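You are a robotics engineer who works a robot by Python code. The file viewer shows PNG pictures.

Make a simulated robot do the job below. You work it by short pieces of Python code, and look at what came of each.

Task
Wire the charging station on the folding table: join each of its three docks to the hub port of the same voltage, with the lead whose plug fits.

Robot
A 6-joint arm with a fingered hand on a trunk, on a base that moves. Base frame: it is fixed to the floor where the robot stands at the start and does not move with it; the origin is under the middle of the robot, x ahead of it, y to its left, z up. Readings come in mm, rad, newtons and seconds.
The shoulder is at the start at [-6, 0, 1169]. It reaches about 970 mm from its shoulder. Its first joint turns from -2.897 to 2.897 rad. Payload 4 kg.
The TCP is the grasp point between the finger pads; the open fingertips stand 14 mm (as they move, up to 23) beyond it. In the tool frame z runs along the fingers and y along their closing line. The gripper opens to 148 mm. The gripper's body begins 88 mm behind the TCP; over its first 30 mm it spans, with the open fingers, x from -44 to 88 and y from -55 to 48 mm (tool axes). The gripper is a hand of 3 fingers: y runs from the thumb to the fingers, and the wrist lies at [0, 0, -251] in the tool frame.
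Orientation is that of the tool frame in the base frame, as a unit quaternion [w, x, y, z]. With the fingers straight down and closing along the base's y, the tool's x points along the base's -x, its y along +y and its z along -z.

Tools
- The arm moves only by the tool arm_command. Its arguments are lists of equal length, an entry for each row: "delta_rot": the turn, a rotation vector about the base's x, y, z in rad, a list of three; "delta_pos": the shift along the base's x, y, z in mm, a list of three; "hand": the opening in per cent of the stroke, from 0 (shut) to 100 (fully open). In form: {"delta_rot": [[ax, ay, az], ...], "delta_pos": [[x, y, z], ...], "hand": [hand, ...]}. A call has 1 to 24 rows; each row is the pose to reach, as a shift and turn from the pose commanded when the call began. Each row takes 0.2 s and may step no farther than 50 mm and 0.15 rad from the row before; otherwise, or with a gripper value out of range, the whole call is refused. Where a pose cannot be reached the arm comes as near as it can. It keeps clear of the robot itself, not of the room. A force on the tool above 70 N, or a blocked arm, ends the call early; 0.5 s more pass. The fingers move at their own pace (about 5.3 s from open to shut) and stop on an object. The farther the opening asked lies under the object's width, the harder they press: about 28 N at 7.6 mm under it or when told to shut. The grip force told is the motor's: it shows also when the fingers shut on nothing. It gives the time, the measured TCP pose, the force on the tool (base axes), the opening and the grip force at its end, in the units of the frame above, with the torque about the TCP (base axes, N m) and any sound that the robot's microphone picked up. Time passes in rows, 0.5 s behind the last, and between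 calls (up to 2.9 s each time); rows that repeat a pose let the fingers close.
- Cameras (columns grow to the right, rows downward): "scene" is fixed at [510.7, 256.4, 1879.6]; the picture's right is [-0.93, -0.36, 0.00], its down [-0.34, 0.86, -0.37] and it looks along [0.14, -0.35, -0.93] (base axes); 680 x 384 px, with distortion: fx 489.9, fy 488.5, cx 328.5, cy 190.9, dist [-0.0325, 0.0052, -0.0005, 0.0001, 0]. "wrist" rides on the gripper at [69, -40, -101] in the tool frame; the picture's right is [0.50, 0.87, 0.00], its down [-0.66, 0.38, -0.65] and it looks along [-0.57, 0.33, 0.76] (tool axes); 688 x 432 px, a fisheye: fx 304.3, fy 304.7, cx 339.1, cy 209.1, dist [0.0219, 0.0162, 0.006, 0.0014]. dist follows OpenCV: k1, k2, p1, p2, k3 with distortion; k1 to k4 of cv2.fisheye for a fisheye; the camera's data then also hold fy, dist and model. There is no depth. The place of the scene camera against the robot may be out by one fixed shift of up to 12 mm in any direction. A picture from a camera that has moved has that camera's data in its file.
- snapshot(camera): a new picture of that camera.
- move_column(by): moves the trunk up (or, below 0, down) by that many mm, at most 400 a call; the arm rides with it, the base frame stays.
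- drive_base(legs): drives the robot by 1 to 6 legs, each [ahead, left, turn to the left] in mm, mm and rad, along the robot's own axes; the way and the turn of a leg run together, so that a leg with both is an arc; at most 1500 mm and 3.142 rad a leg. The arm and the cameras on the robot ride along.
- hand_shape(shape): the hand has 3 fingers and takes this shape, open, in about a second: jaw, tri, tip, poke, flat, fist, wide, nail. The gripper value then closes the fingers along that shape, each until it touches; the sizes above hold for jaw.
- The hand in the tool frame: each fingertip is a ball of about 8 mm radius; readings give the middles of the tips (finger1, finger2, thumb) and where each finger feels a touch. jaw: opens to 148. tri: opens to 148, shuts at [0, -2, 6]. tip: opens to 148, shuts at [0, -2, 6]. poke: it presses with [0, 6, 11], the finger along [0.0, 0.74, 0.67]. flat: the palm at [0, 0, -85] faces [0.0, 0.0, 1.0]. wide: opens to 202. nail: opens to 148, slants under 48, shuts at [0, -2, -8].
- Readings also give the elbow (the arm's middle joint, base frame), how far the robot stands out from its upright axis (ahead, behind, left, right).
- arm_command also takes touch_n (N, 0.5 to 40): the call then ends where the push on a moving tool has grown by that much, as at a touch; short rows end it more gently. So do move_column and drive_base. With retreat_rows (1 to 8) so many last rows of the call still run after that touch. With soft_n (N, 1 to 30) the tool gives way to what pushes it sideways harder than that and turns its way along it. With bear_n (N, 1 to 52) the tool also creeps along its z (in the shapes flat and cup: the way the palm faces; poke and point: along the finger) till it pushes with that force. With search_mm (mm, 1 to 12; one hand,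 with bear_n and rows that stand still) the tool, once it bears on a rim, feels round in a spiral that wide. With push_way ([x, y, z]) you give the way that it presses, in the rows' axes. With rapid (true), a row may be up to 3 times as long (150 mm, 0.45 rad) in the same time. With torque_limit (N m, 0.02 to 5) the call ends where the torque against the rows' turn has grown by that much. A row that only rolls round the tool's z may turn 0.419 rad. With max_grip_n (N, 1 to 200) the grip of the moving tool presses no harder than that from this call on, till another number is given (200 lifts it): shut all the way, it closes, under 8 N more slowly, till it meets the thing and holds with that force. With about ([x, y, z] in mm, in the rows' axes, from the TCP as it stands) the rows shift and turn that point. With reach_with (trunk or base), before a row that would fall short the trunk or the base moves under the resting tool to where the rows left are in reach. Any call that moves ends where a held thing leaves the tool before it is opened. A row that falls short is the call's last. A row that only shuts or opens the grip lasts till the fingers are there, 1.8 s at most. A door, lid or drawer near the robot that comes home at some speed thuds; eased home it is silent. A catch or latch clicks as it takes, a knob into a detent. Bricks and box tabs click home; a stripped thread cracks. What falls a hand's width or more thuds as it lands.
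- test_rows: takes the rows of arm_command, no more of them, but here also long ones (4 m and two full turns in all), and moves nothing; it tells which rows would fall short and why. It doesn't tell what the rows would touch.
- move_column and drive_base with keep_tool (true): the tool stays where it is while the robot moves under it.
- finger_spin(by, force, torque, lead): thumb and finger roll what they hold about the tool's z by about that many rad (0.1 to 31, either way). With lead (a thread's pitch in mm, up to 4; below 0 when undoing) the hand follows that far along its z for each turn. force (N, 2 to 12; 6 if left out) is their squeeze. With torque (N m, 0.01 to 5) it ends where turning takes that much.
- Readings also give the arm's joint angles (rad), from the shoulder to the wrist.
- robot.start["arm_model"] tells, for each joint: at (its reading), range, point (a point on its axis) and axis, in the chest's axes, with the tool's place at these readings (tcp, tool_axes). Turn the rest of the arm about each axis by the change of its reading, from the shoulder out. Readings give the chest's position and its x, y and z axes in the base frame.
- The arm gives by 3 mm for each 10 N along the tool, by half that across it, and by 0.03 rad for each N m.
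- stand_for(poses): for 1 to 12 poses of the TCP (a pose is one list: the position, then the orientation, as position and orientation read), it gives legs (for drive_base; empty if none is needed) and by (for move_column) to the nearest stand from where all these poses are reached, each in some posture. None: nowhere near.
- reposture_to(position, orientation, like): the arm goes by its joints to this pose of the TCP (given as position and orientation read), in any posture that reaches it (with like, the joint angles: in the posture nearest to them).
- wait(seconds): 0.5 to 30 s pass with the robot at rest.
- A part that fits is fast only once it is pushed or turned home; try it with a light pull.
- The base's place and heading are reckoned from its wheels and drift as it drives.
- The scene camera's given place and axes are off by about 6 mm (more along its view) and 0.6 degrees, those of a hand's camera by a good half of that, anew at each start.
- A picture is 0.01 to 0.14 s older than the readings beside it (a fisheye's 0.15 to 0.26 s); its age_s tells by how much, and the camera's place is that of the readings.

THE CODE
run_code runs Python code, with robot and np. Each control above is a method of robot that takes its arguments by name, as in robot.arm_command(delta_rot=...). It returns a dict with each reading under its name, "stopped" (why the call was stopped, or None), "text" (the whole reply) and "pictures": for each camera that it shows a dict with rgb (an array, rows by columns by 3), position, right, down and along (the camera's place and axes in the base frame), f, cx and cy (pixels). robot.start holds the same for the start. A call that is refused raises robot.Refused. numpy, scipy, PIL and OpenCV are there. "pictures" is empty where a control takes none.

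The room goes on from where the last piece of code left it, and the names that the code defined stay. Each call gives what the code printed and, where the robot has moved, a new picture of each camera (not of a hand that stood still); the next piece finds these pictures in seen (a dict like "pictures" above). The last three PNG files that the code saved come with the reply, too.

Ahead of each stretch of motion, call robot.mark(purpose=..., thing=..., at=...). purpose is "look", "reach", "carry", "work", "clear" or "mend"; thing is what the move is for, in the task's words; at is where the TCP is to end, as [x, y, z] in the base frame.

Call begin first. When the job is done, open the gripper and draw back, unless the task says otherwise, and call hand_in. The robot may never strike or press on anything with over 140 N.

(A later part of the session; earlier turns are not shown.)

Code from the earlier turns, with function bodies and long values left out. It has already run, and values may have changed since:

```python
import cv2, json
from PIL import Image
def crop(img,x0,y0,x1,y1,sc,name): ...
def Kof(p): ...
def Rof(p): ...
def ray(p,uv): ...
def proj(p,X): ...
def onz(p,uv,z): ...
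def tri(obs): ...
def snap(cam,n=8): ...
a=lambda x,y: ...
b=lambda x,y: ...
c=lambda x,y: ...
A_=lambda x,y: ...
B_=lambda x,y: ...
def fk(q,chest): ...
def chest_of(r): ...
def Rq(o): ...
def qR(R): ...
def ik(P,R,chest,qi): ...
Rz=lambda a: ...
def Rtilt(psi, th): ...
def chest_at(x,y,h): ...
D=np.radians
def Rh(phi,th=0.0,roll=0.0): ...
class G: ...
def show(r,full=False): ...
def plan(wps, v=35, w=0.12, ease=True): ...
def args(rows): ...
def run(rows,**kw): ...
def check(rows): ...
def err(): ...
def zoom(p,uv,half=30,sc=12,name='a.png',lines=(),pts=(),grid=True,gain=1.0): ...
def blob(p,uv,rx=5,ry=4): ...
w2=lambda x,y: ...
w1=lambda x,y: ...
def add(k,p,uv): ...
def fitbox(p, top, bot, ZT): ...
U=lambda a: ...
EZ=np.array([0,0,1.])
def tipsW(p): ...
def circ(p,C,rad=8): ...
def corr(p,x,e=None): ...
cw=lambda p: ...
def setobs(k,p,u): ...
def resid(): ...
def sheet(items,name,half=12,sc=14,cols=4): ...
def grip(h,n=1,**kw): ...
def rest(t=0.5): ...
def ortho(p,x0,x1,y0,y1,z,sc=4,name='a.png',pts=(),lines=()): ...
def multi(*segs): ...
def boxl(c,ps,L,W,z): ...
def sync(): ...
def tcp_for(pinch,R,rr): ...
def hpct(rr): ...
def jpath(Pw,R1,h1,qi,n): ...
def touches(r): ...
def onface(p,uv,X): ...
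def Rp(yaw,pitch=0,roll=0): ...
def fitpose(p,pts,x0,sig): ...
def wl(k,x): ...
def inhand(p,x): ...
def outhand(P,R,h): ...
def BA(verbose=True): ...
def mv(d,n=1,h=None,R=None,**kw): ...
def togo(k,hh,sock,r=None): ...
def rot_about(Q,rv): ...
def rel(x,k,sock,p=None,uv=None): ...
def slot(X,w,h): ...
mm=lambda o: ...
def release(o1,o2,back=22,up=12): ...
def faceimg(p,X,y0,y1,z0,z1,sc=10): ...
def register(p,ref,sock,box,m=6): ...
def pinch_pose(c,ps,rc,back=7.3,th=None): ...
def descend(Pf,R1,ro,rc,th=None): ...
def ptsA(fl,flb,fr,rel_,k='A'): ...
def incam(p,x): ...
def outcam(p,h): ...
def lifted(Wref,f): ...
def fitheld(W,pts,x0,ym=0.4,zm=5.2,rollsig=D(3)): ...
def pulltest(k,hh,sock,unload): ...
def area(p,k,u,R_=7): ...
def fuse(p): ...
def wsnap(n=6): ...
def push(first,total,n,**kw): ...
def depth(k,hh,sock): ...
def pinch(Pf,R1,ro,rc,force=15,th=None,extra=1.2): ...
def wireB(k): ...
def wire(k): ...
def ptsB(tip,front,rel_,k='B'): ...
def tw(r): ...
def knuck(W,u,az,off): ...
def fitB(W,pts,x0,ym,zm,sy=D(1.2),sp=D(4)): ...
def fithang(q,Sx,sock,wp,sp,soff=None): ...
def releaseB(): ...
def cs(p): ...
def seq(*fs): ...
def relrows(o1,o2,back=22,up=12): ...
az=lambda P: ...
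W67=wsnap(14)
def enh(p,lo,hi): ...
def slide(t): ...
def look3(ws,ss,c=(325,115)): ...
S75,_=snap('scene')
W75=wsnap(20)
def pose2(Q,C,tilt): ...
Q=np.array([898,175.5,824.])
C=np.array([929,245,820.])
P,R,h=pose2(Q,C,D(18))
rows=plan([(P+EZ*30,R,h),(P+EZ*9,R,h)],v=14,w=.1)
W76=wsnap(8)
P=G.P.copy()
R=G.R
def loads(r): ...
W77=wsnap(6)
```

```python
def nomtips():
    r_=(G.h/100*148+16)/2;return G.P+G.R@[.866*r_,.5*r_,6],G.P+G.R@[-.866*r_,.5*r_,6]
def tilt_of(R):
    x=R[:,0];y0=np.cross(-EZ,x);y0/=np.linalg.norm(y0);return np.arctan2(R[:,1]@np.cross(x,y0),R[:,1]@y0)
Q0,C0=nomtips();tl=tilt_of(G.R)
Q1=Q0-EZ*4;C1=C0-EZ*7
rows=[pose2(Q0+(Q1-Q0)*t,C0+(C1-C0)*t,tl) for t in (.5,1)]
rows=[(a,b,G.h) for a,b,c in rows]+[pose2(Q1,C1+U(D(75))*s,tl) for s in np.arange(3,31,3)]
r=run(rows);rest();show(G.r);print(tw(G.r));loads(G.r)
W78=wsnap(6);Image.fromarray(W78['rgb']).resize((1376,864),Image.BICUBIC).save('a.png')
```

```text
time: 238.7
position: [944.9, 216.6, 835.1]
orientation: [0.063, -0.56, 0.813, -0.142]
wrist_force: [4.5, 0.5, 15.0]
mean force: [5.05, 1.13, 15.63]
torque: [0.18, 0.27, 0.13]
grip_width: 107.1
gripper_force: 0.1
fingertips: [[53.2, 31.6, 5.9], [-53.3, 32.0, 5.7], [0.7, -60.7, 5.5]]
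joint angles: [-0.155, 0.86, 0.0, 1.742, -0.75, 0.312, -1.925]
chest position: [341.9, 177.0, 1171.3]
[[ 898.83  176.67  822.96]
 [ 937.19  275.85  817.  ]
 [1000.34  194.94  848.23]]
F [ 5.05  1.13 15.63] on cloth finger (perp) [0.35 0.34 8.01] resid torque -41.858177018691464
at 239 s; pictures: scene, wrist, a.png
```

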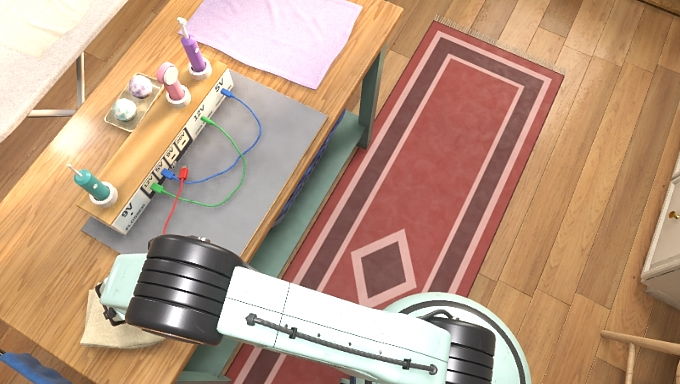

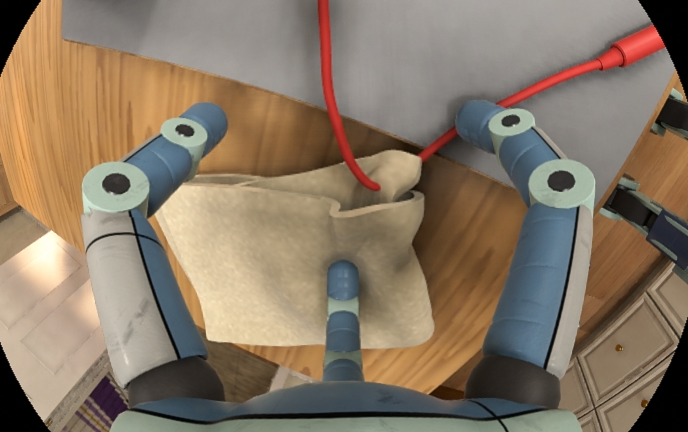

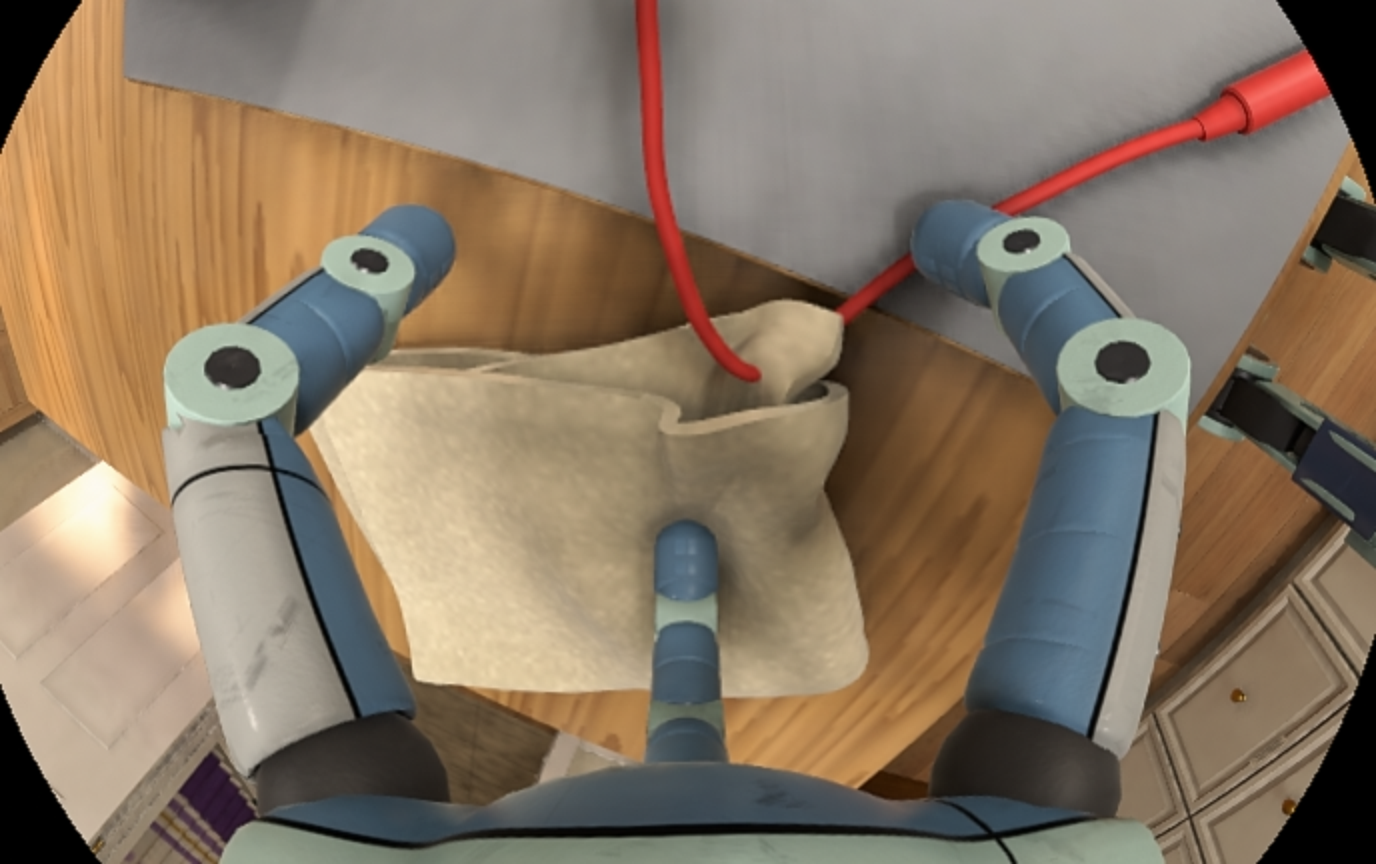

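```python
W78=wsnap(16);zoom(enh(W78,50,200),(390,185),(65,45),10,'a.png')
ortho(cw(W78),800,1080,110,400,815.5,3.5,'c.png',pts=[tw(G.r)[0],tw(G.r)[1]]);
```

```text
at 239 s; pictures: a.png, c.png
```

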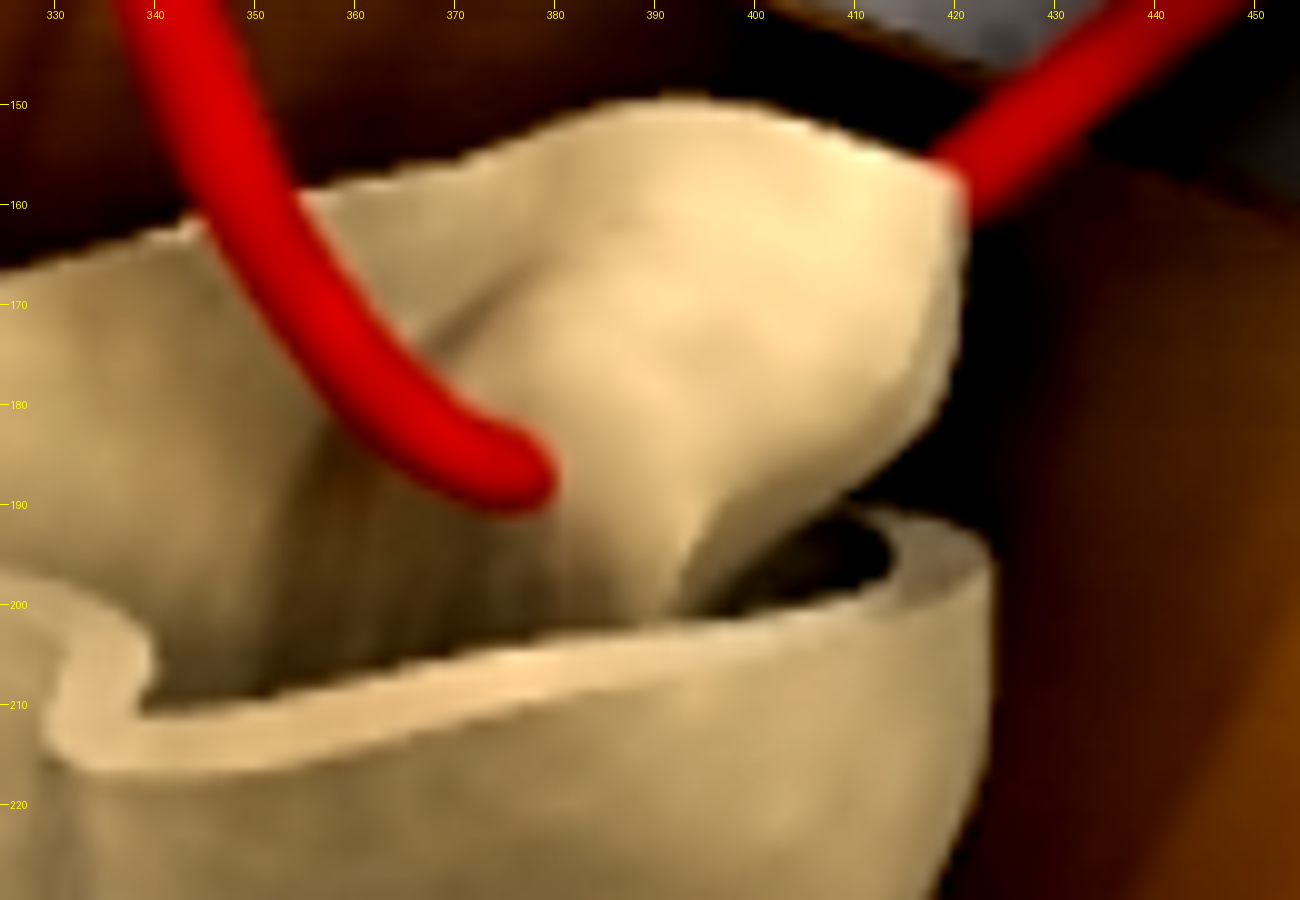

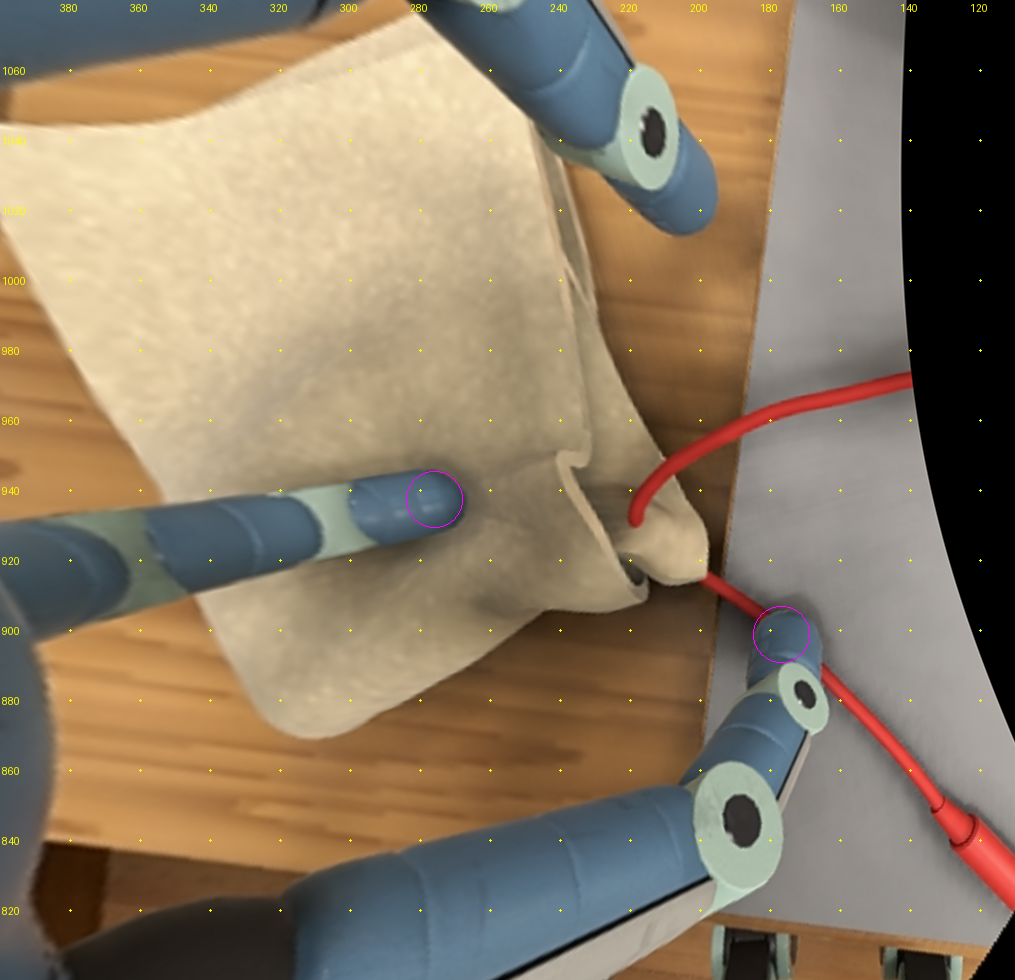

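```python
Q0,C0=nomtips();Q1=Q0-EZ*3.5;C1=C0-EZ*6
rows=[pose2(Q0+(Q1-Q0)*t,C0+(C1-C0)*t,tl) for t in (.5,1)]
rows=[(a,b,G.h) for a,b,c in rows]+[pose2(Q1,C1+U(D(85))*s,tl) for s in np.arange(3,19,3)]
r=run(rows);rest();show(G.r);print(tw(G.r));loads(G.r)
W79=wsnap(6);Image.fromarray(W79['rgb']).resize((1376,864),Image.BICUBIC).save('a.png')
```

```text
time: 241.4
position: [948.2, 222.6, 835.1]
orientation: [0.064, -0.579, 0.8, -0.141]
wrist_force: [5.9, -5.5, 26.3]
mean force: [6.08, -4.19, 26.16]
torque: [0.35, 0.52, 0.12]
grip_width: 125.2
gripper_force: 0.0
fingertips: [[60.4, 36.1, 6.2], [-59.7, 33.6, 7.0], [0.3, -71.1, 6.0]]
joint angles: [-0.162, 0.867, 0.0, 1.723, -0.716, 0.314, -1.997]
chest position: [340.3, 175.5, 1171.0]
[[ 897.66  175.01  822.05]
 [ 938.67  287.68  814.72]
 [1014.33  200.84  850.73]]
F [ 6.08 -4.19 26.16] on cloth finger (perp) [ 3.32 -0.23 15.06] resid torque -34.52566962072516
at 242 s; pictures: scene, wrist, a.png
```

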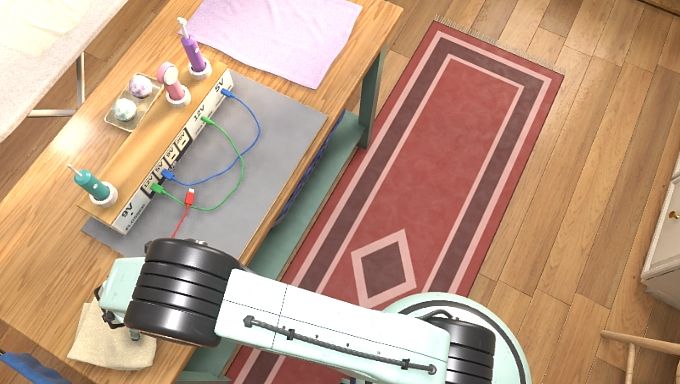

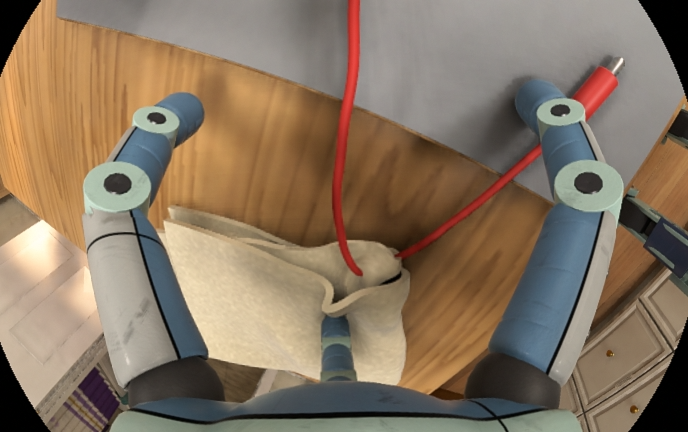

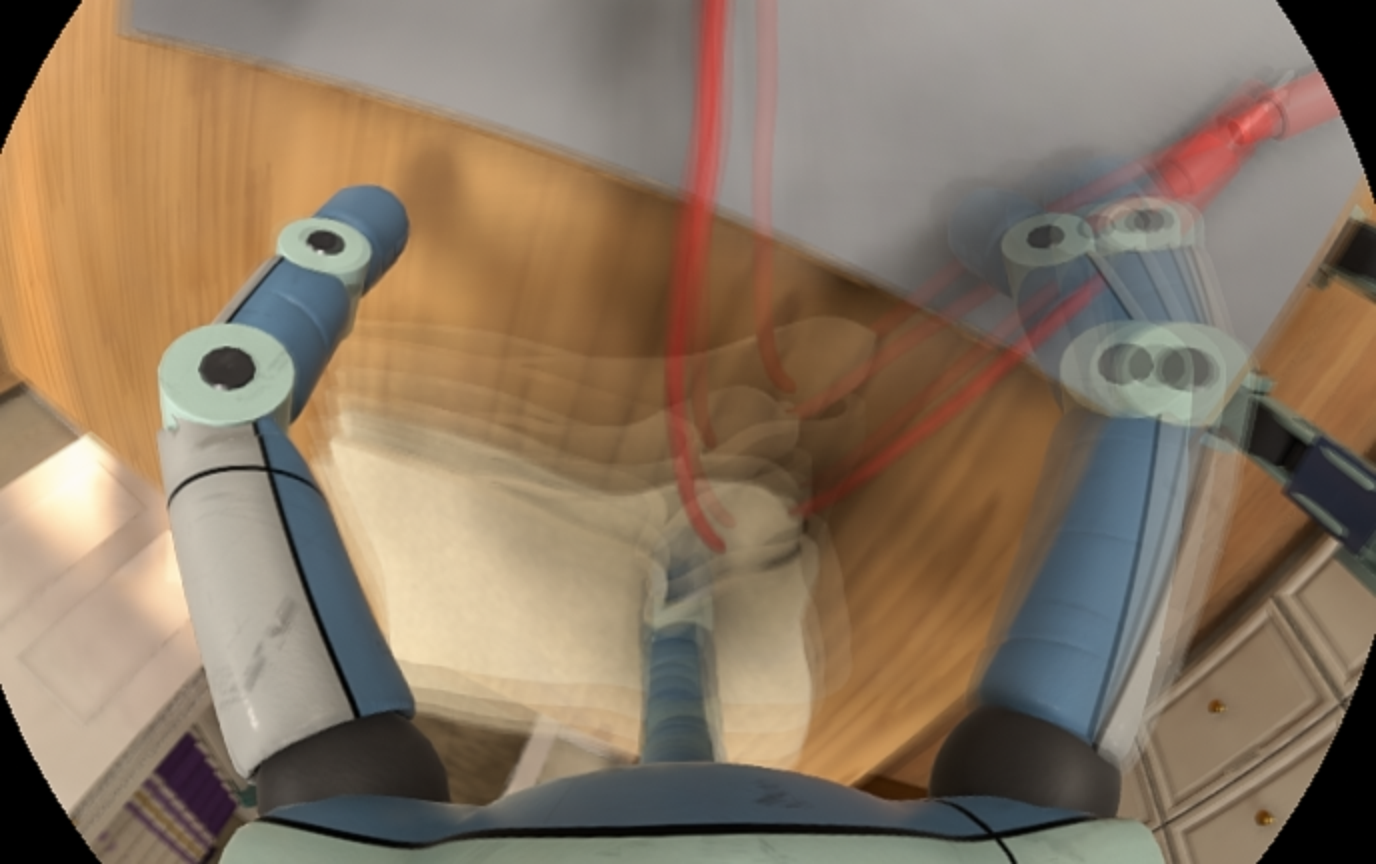

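```python
S80,r=snap('scene');G.r=r;show(r);print(tw(r));W80=wsnap(10)
Image.fromarray(W80['rgb']).resize((1376,864),Image.BICUBIC).save('a.png')
ortho(cs(S80),760,1130,-110,440,815,2.4,'b.png');zoom(enh(W80,50,200),(365,270),(65,45),10,'c.png')
```

```text
taken
Traceback (most recent call last):
  File "code116", line 1, in <module>
    S80,r=snap('scene');G.r=r;show(r);print(tw(r));W80=wsnap(10)
                                            ~~^^^
  File "code65", line 2, in tw
    def tw(r): return np.array(r['position'])+np.array(r['fingertips'])@Rq(r['orientation']).T
                               ~^^^^^^^^^^^^
KeyError: 'position'
at 244 s; pictures: none, as the robot has not moved
```

```python
rest();show(G.r);print(tw(G.r));W80=wsnap(10)
Image.fromarray(W80['rgb']).resize((1376,864),Image.BICUBIC).save('a.png')
ortho(cs(S80),760,1130,-110,440,815,2.4,'b.png');zoom(enh(W80,50,200),(365,270),(65,45),10,'c.png')
```

```text
time: 244.1
position: [945.8, 223.9, 835.1]
orientation: [0.067, -0.578, 0.802, -0.137]
wrist_force: [-1.1, -0.1, 22.8]
mean force: [-1.09, 0.43, 23.49]
torque: [0.73, 0.55, 0.13]
grip_width: 121.9
gripper_force: 0.0
fingertips: [[58.9, 34.1, 7.7], [-55.6, 32.4, 7.2], [0.3, -71.1, 6.0]]
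touch: [[60.2, 40.2, 14.6], -, -]
joint angles: [-0.162, 0.866, 0.0, 1.73, -0.703, 0.304, -2.005]
chest position: [339.8, 175.9, 1171.0]
[[ 897.84  177.2   820.63]
 [ 936.26  284.96  815.78]
 [1011.87  201.81  850.51]]
at 244 s; pictures: scene, wrist, a.png, b.png, c.png
```

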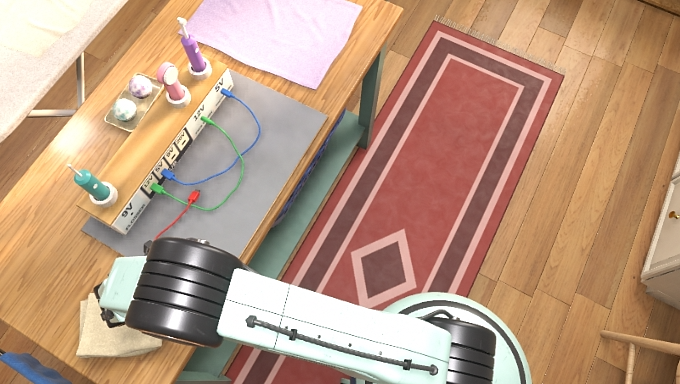

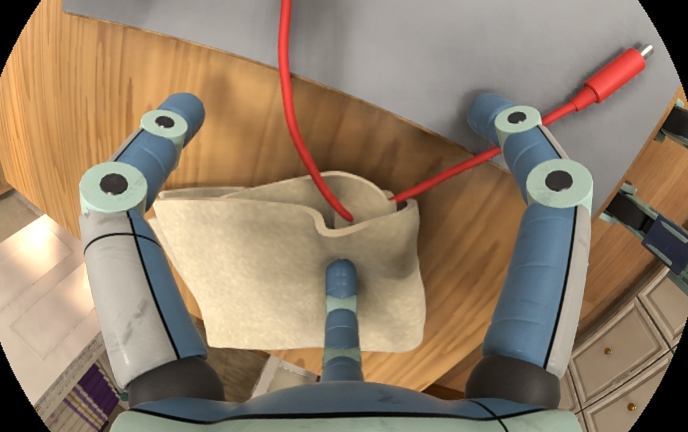

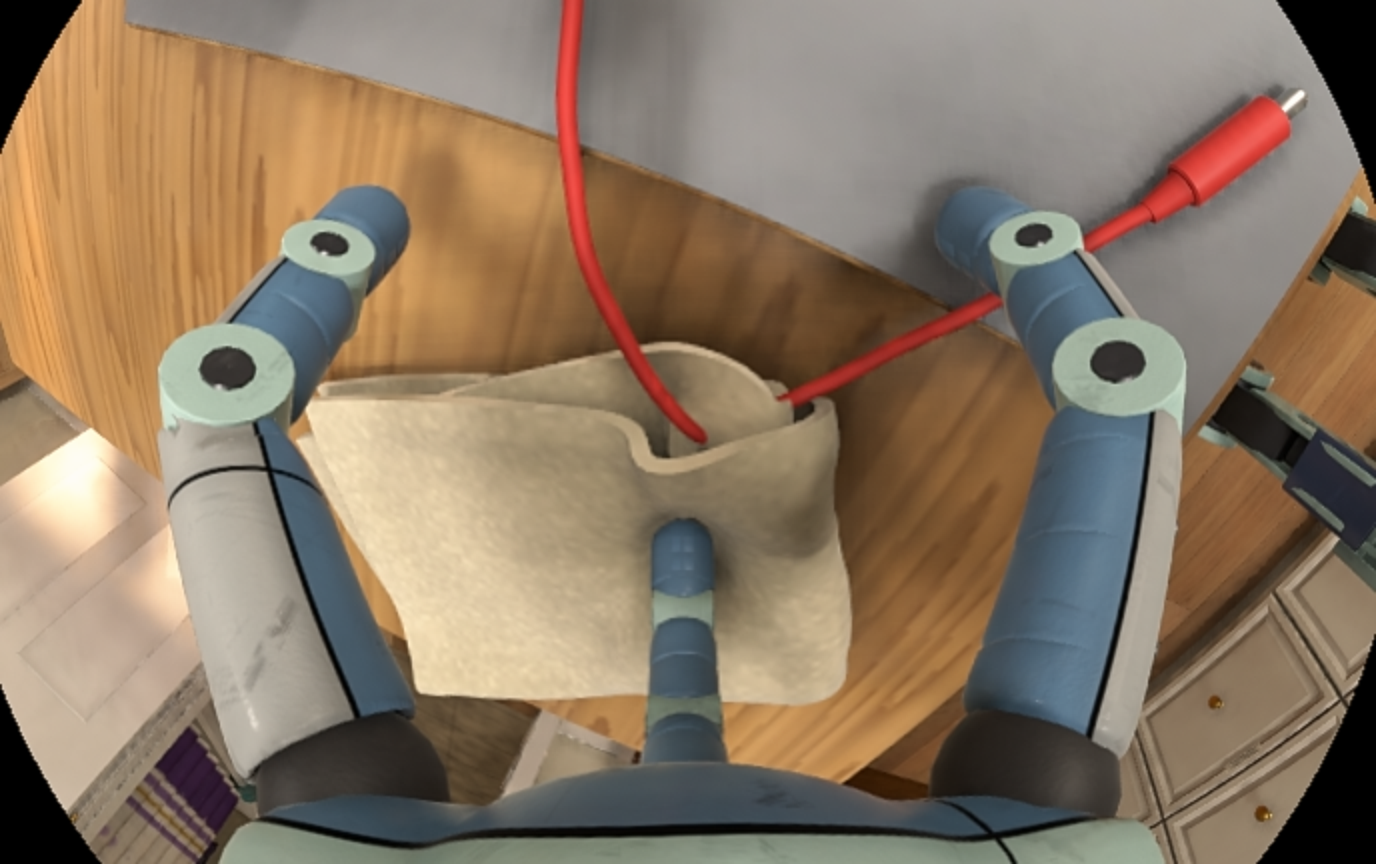

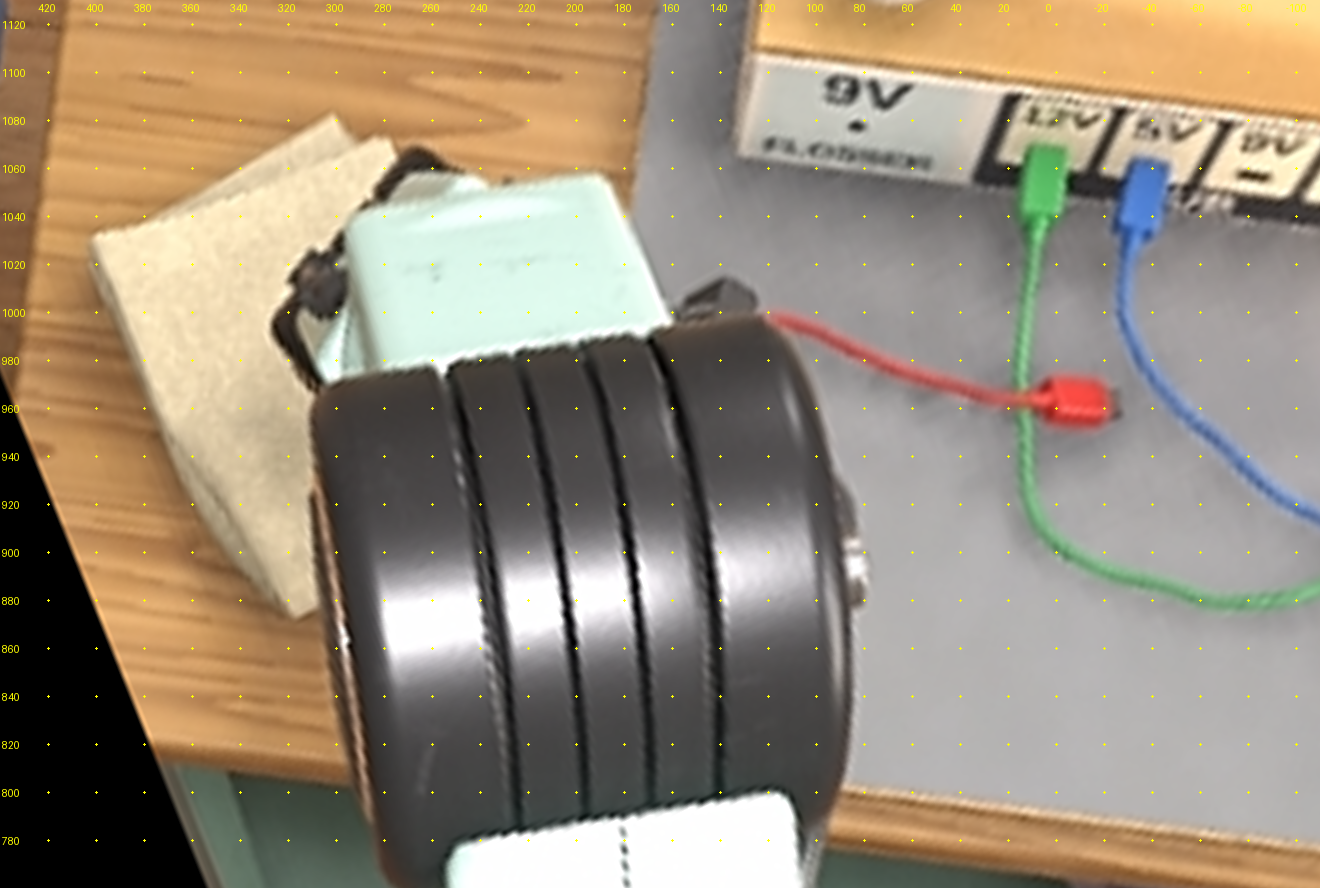

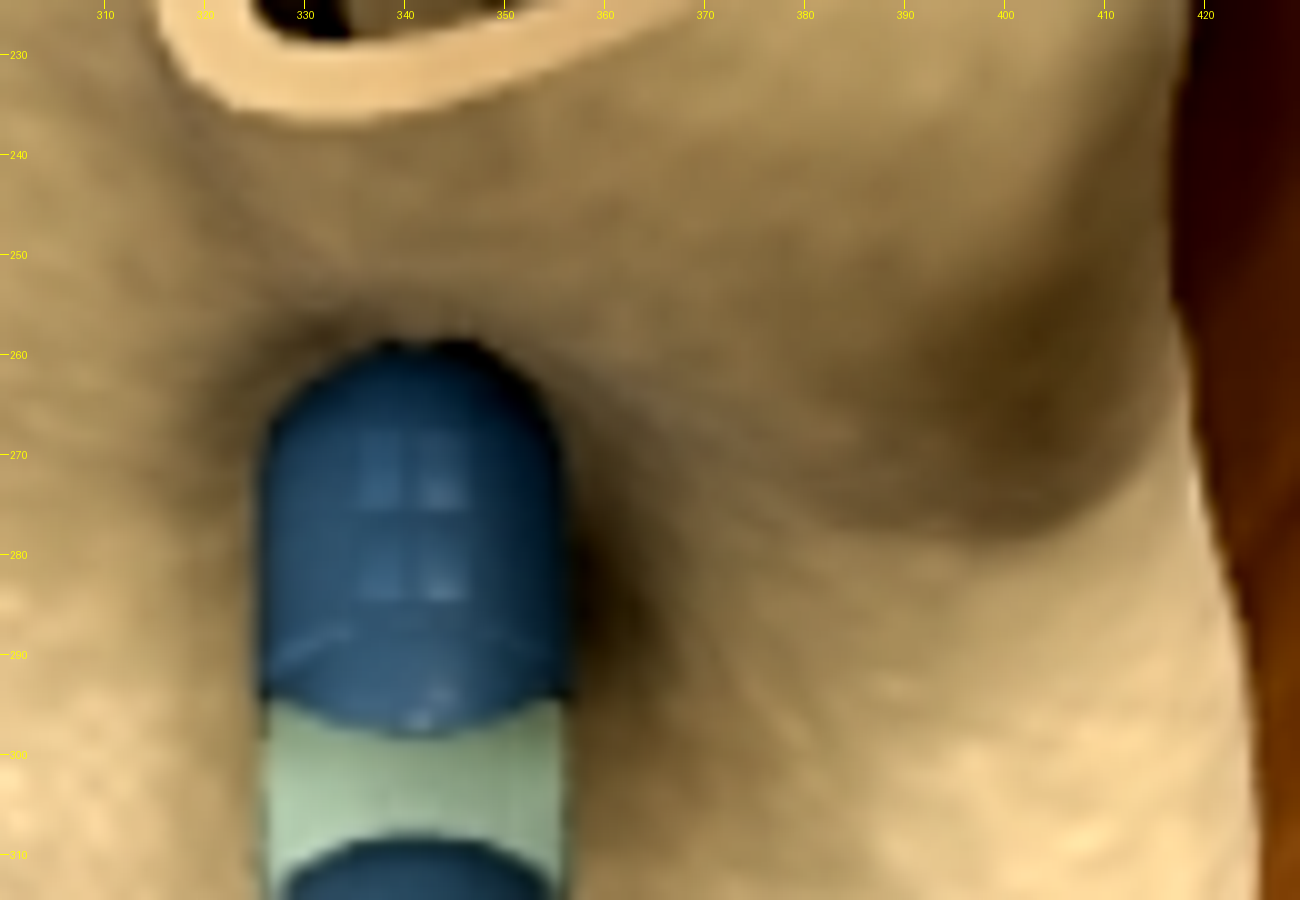

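```python
W80=wsnap(20);zoom(enh(W80,40,190),(365,205),(65,45),10,'c.png')
```

```text
at 244 s; pictures: c.png
```

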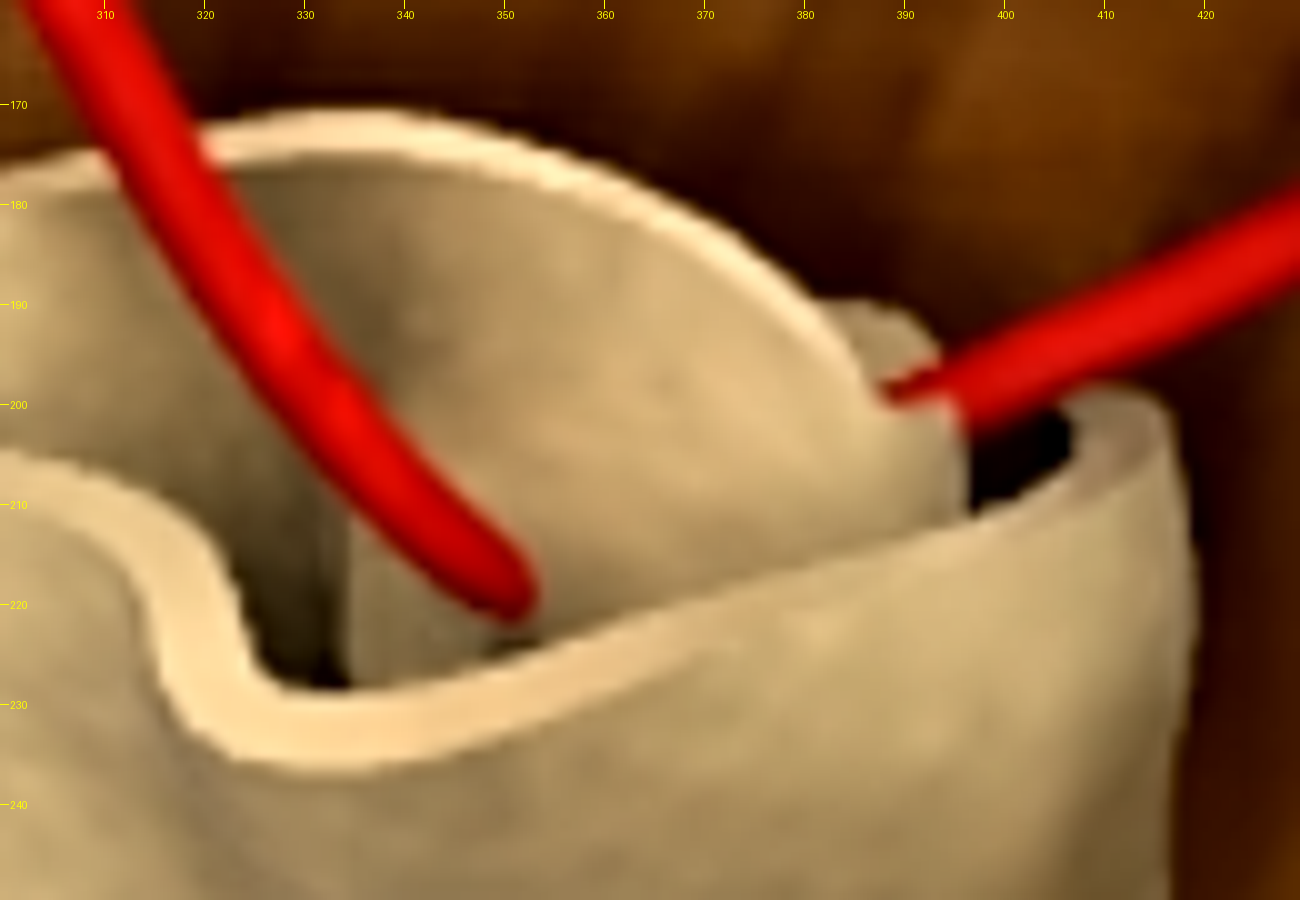

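```python
ortho(cw(W80),810,1040,110,340,815.5,4.5,'c.png',pts=[tw(G.r)[0],tw(G.r)[1]]);print(nomtips(),G.h)
```

```text
(array([898.09, 173.95, 816.52]), array([938.63, 290.23, 806.64])) 85.58145295486507
at 244 s; pictures: c.png
```

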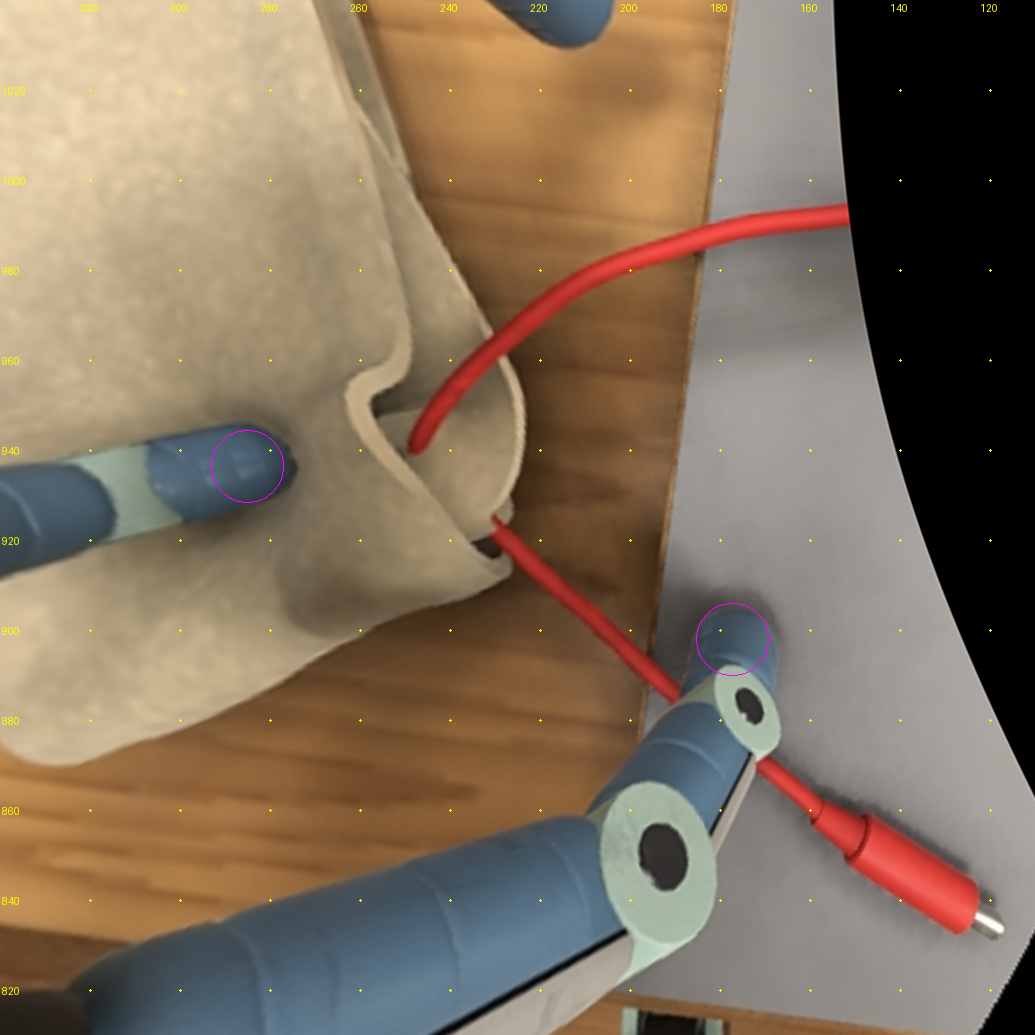

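```python
Q0,C0=nomtips();C1=np.array([937,286,819.]);tl2=D(14)
rows=[pose2(Q0+EZ*5,C0+EZ*7,tl),pose2(Q0+EZ*12,C0+EZ*12,tl)];rows=[(a,b,G.h) for a,b,c in rows]
Qa=Q0+EZ*17;Qb=np.array([905.5,209.5,831.])
rows+=[pose2(Qa+(Qb-Qa)*t,C1,tl+(tl2-tl)*t) for t in np.linspace(0,1,9)[1:]]
robot.mark(purpose="mend",thing="red lead caught in the folded cloth",at=rows[-1][0].tolist())
r=run(rows);rest();show(G.r);print(tw(G.r));W81=wsnap(6)
ortho(cw(W81),850,1000,160,310,816,7,'c.png',pts=[tw(G.r)[0],tw(G.r)[1]]);
```

```text
time: 247.2
position: [942.7, 240.3, 835.1]
orientation: [0.017, -0.559, 0.817, -0.14]
wrist_force: [0.9, -0.5, 3.1]
mean force: [0.29, -0.91, 3.32]
torque: [0.1, 0.0, -0.01]
grip_width: 80.2
gripper_force: 0.0
fingertips: [[41.0, 23.7, 5.8], [-41.4, 24.5, 6.3], [-0.3, -47.5, 6.0]]
joint angles: [-0.218, 0.892, 0.0, 1.649, -0.611, 0.469, -2.014]
chest position: [342.1, 176.2, 1171.6]
[[906.88 209.39 828.94]
 [937.1  285.22 817.65]
 [987.09 223.37 841.07]]
at 247 s; pictures: scene, wrist, c.png
```

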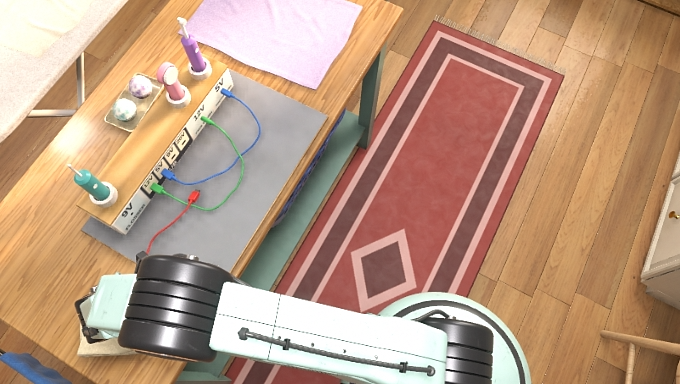

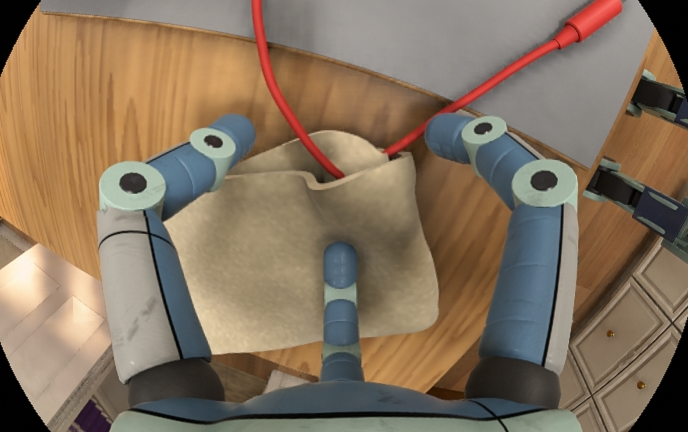

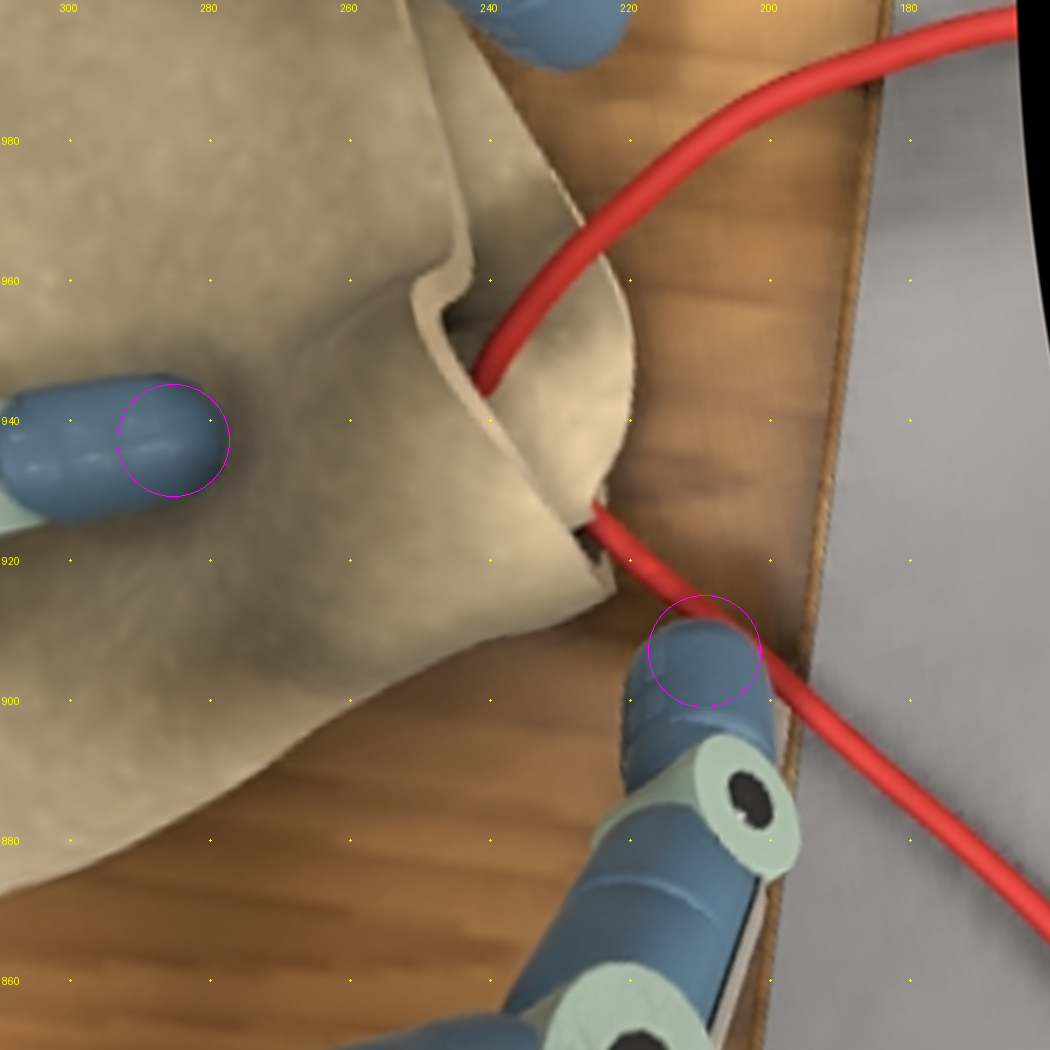

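```python
Q0,C0=nomtips();Q1=np.array([911.2,207.5,807.5]);C1=np.array([937,286,803.5])
rows=[pose2([910.5,208,827],C0,tl2)]+[pose2([911.2,207.5,zq],[937,286,zc],tl2) for zq,zc in [(823,818),(819,816),(815,812),(811,807.5),(807.5,803.5)]]
rows=[(a,b,G.h) for a,b,c in rows]
r=run(rows);show(r);print(tw(r));loads(r);W82=wsnap(3)
Image.fromarray(W82['rgb']).resize((1376,864),Image.BICUBIC).save('a.png')
```

```text
time: 248.8
position: [942.8, 241.1, 824.5]
orientation: [0.069, -0.584, 0.802, -0.103]
wrist_force: [-1.5, -1.9, 27.2]
torque: [0.96, 0.29, 0.17]
grip_width: 79.6
gripper_force: 0.0
fingertips: [[42.4, 23.8, 5.9], [-41.0, 21.6, 3.8], [-0.3, -47.5, 6.0]]
joint angles: [-0.166, 0.888, 0.0, 1.702, -0.463, 0.298, -2.234]
joints allow a turn about the tool's z of: [5.061, -0.873]
chest position: [339.1, 175.4, 1171.1]
[[909.14 207.32 813.34]
 [936.38 286.18 815.11]
 [988.11 226.8  830.36]]
F [-1.5 -1.9 27.2] on cloth finger (perp) [-1.94  0.13 24.25] resid torque 10.07386372531718
at 249 s; pictures: scene, wrist, a.png
```

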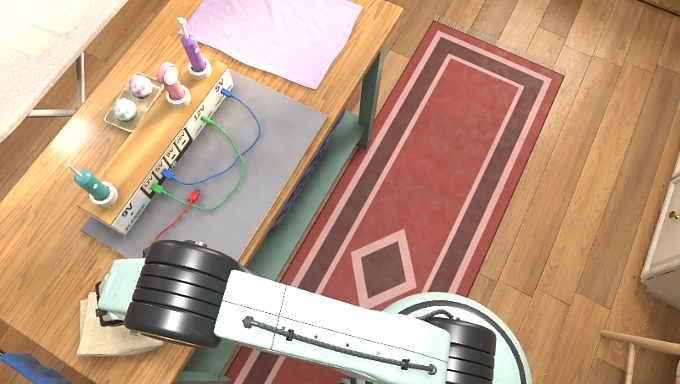

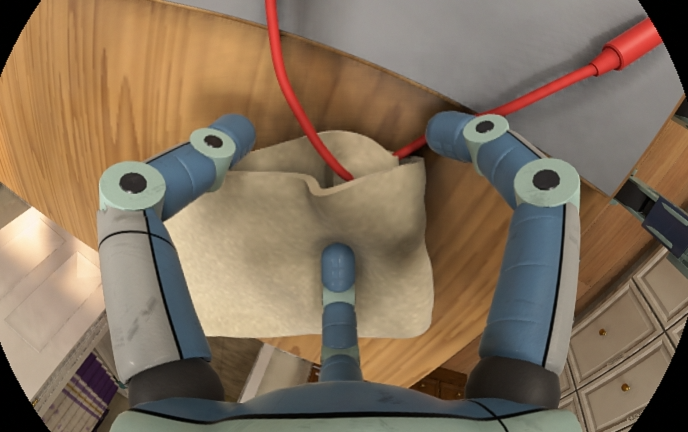

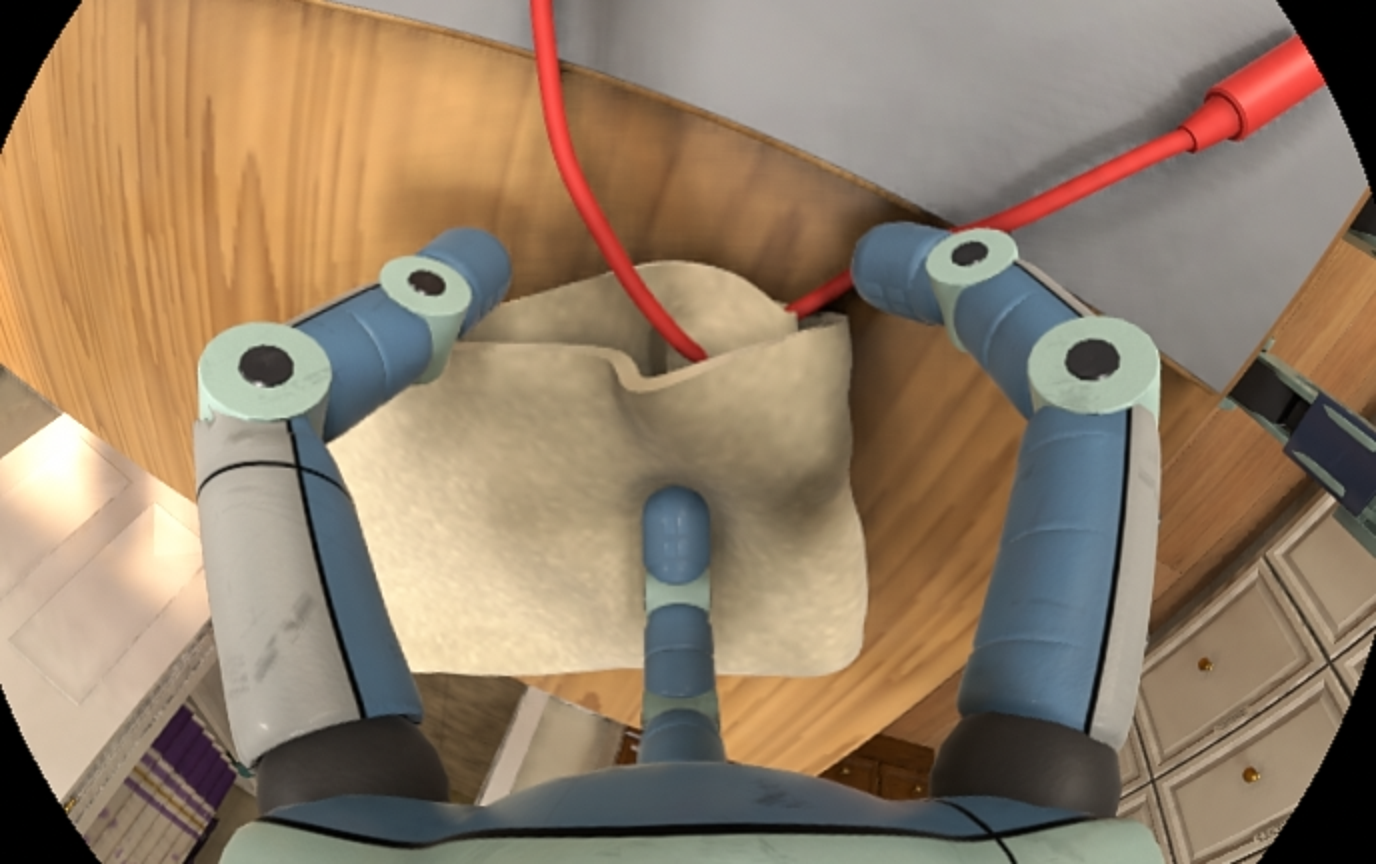

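```python
def patch(p,x0,x1,y0,y1,z,sc=2):
    xs=np.arange(x1,x0,-1/sc);ys=np.arange(y1,y0,-1/sc);YY,XX=np.meshgrid(ys,xs)
    uv=proj(p,np.c_[XX.ravel(),YY.ravel(),np.full(XX.size,z)]).astype(np.float32).reshape(*XX.shape,2)
    return cv2.remap(p['fl'].mean(2).astype(np.float32),uv[...,0],uv[...,1],cv2.INTER_CUBIC)
def hp(a): return cv2.GaussianBlur(a,(0,0),1.5)-cv2.GaussianBlur(a,(0,0),10)
for (a,b,bx) in [(W75,W82,(825,875,212,240)),(W67,W82,(825,875,212,222)),(W75,W78,(825,870,212,240)),(W75,W80,(825,870,212,240))]:
    zs=np.arange(796,812,1.);c=[np.corrcoef(hp(patch(cw(a),*bx,z)).ravel(),hp(patch(cw(b),*bx,z)).ravel())[0,1] for z in zs];print(zs[np.argmax(c)],np.round(c,2))
print(tri([(cw(W75),(501,121.5)),(cw(W82),(611,195)),(cw(W78),(592,217)),(cw(W80),(600,222))]))
ortho(cw(W82),860,960,160,260,808,9,'c.png',pts=[tw(G.r)[0]]);
```

```text
803.0 [-0.09 -0.09 -0.08 -0.07 -0.04 -0.02 -0.    0.01  0.   -0.01 -0.02 -0.02 -0.02 -0.03 -0.02 -0.01]
801.0 [-0.12 -0.1  -0.05  0.02  0.09  0.11  0.11  0.11  0.1   0.07  0.02 -0.04 -0.11 -0.2  -0.29 -0.36]
811.0 [-0.18 -0.19 -0.2  -0.22 -0.22 -0.21 -0.2  -0.17 -0.15 -0.12 -0.1  -0.07 -0.05 -0.04 -0.03 -0.02]
811.0 [-0.13 -0.13 -0.11 -0.09 -0.05 -0.03 -0.01  0.01  0.02  0.02  0.02  0.02  0.03  0.04  0.05  0.08]
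(array([818.39, 201.94, 816.67]), [0.6, 2.7, 2.3, 3.2])
at 249 s; pictures: c.png
```

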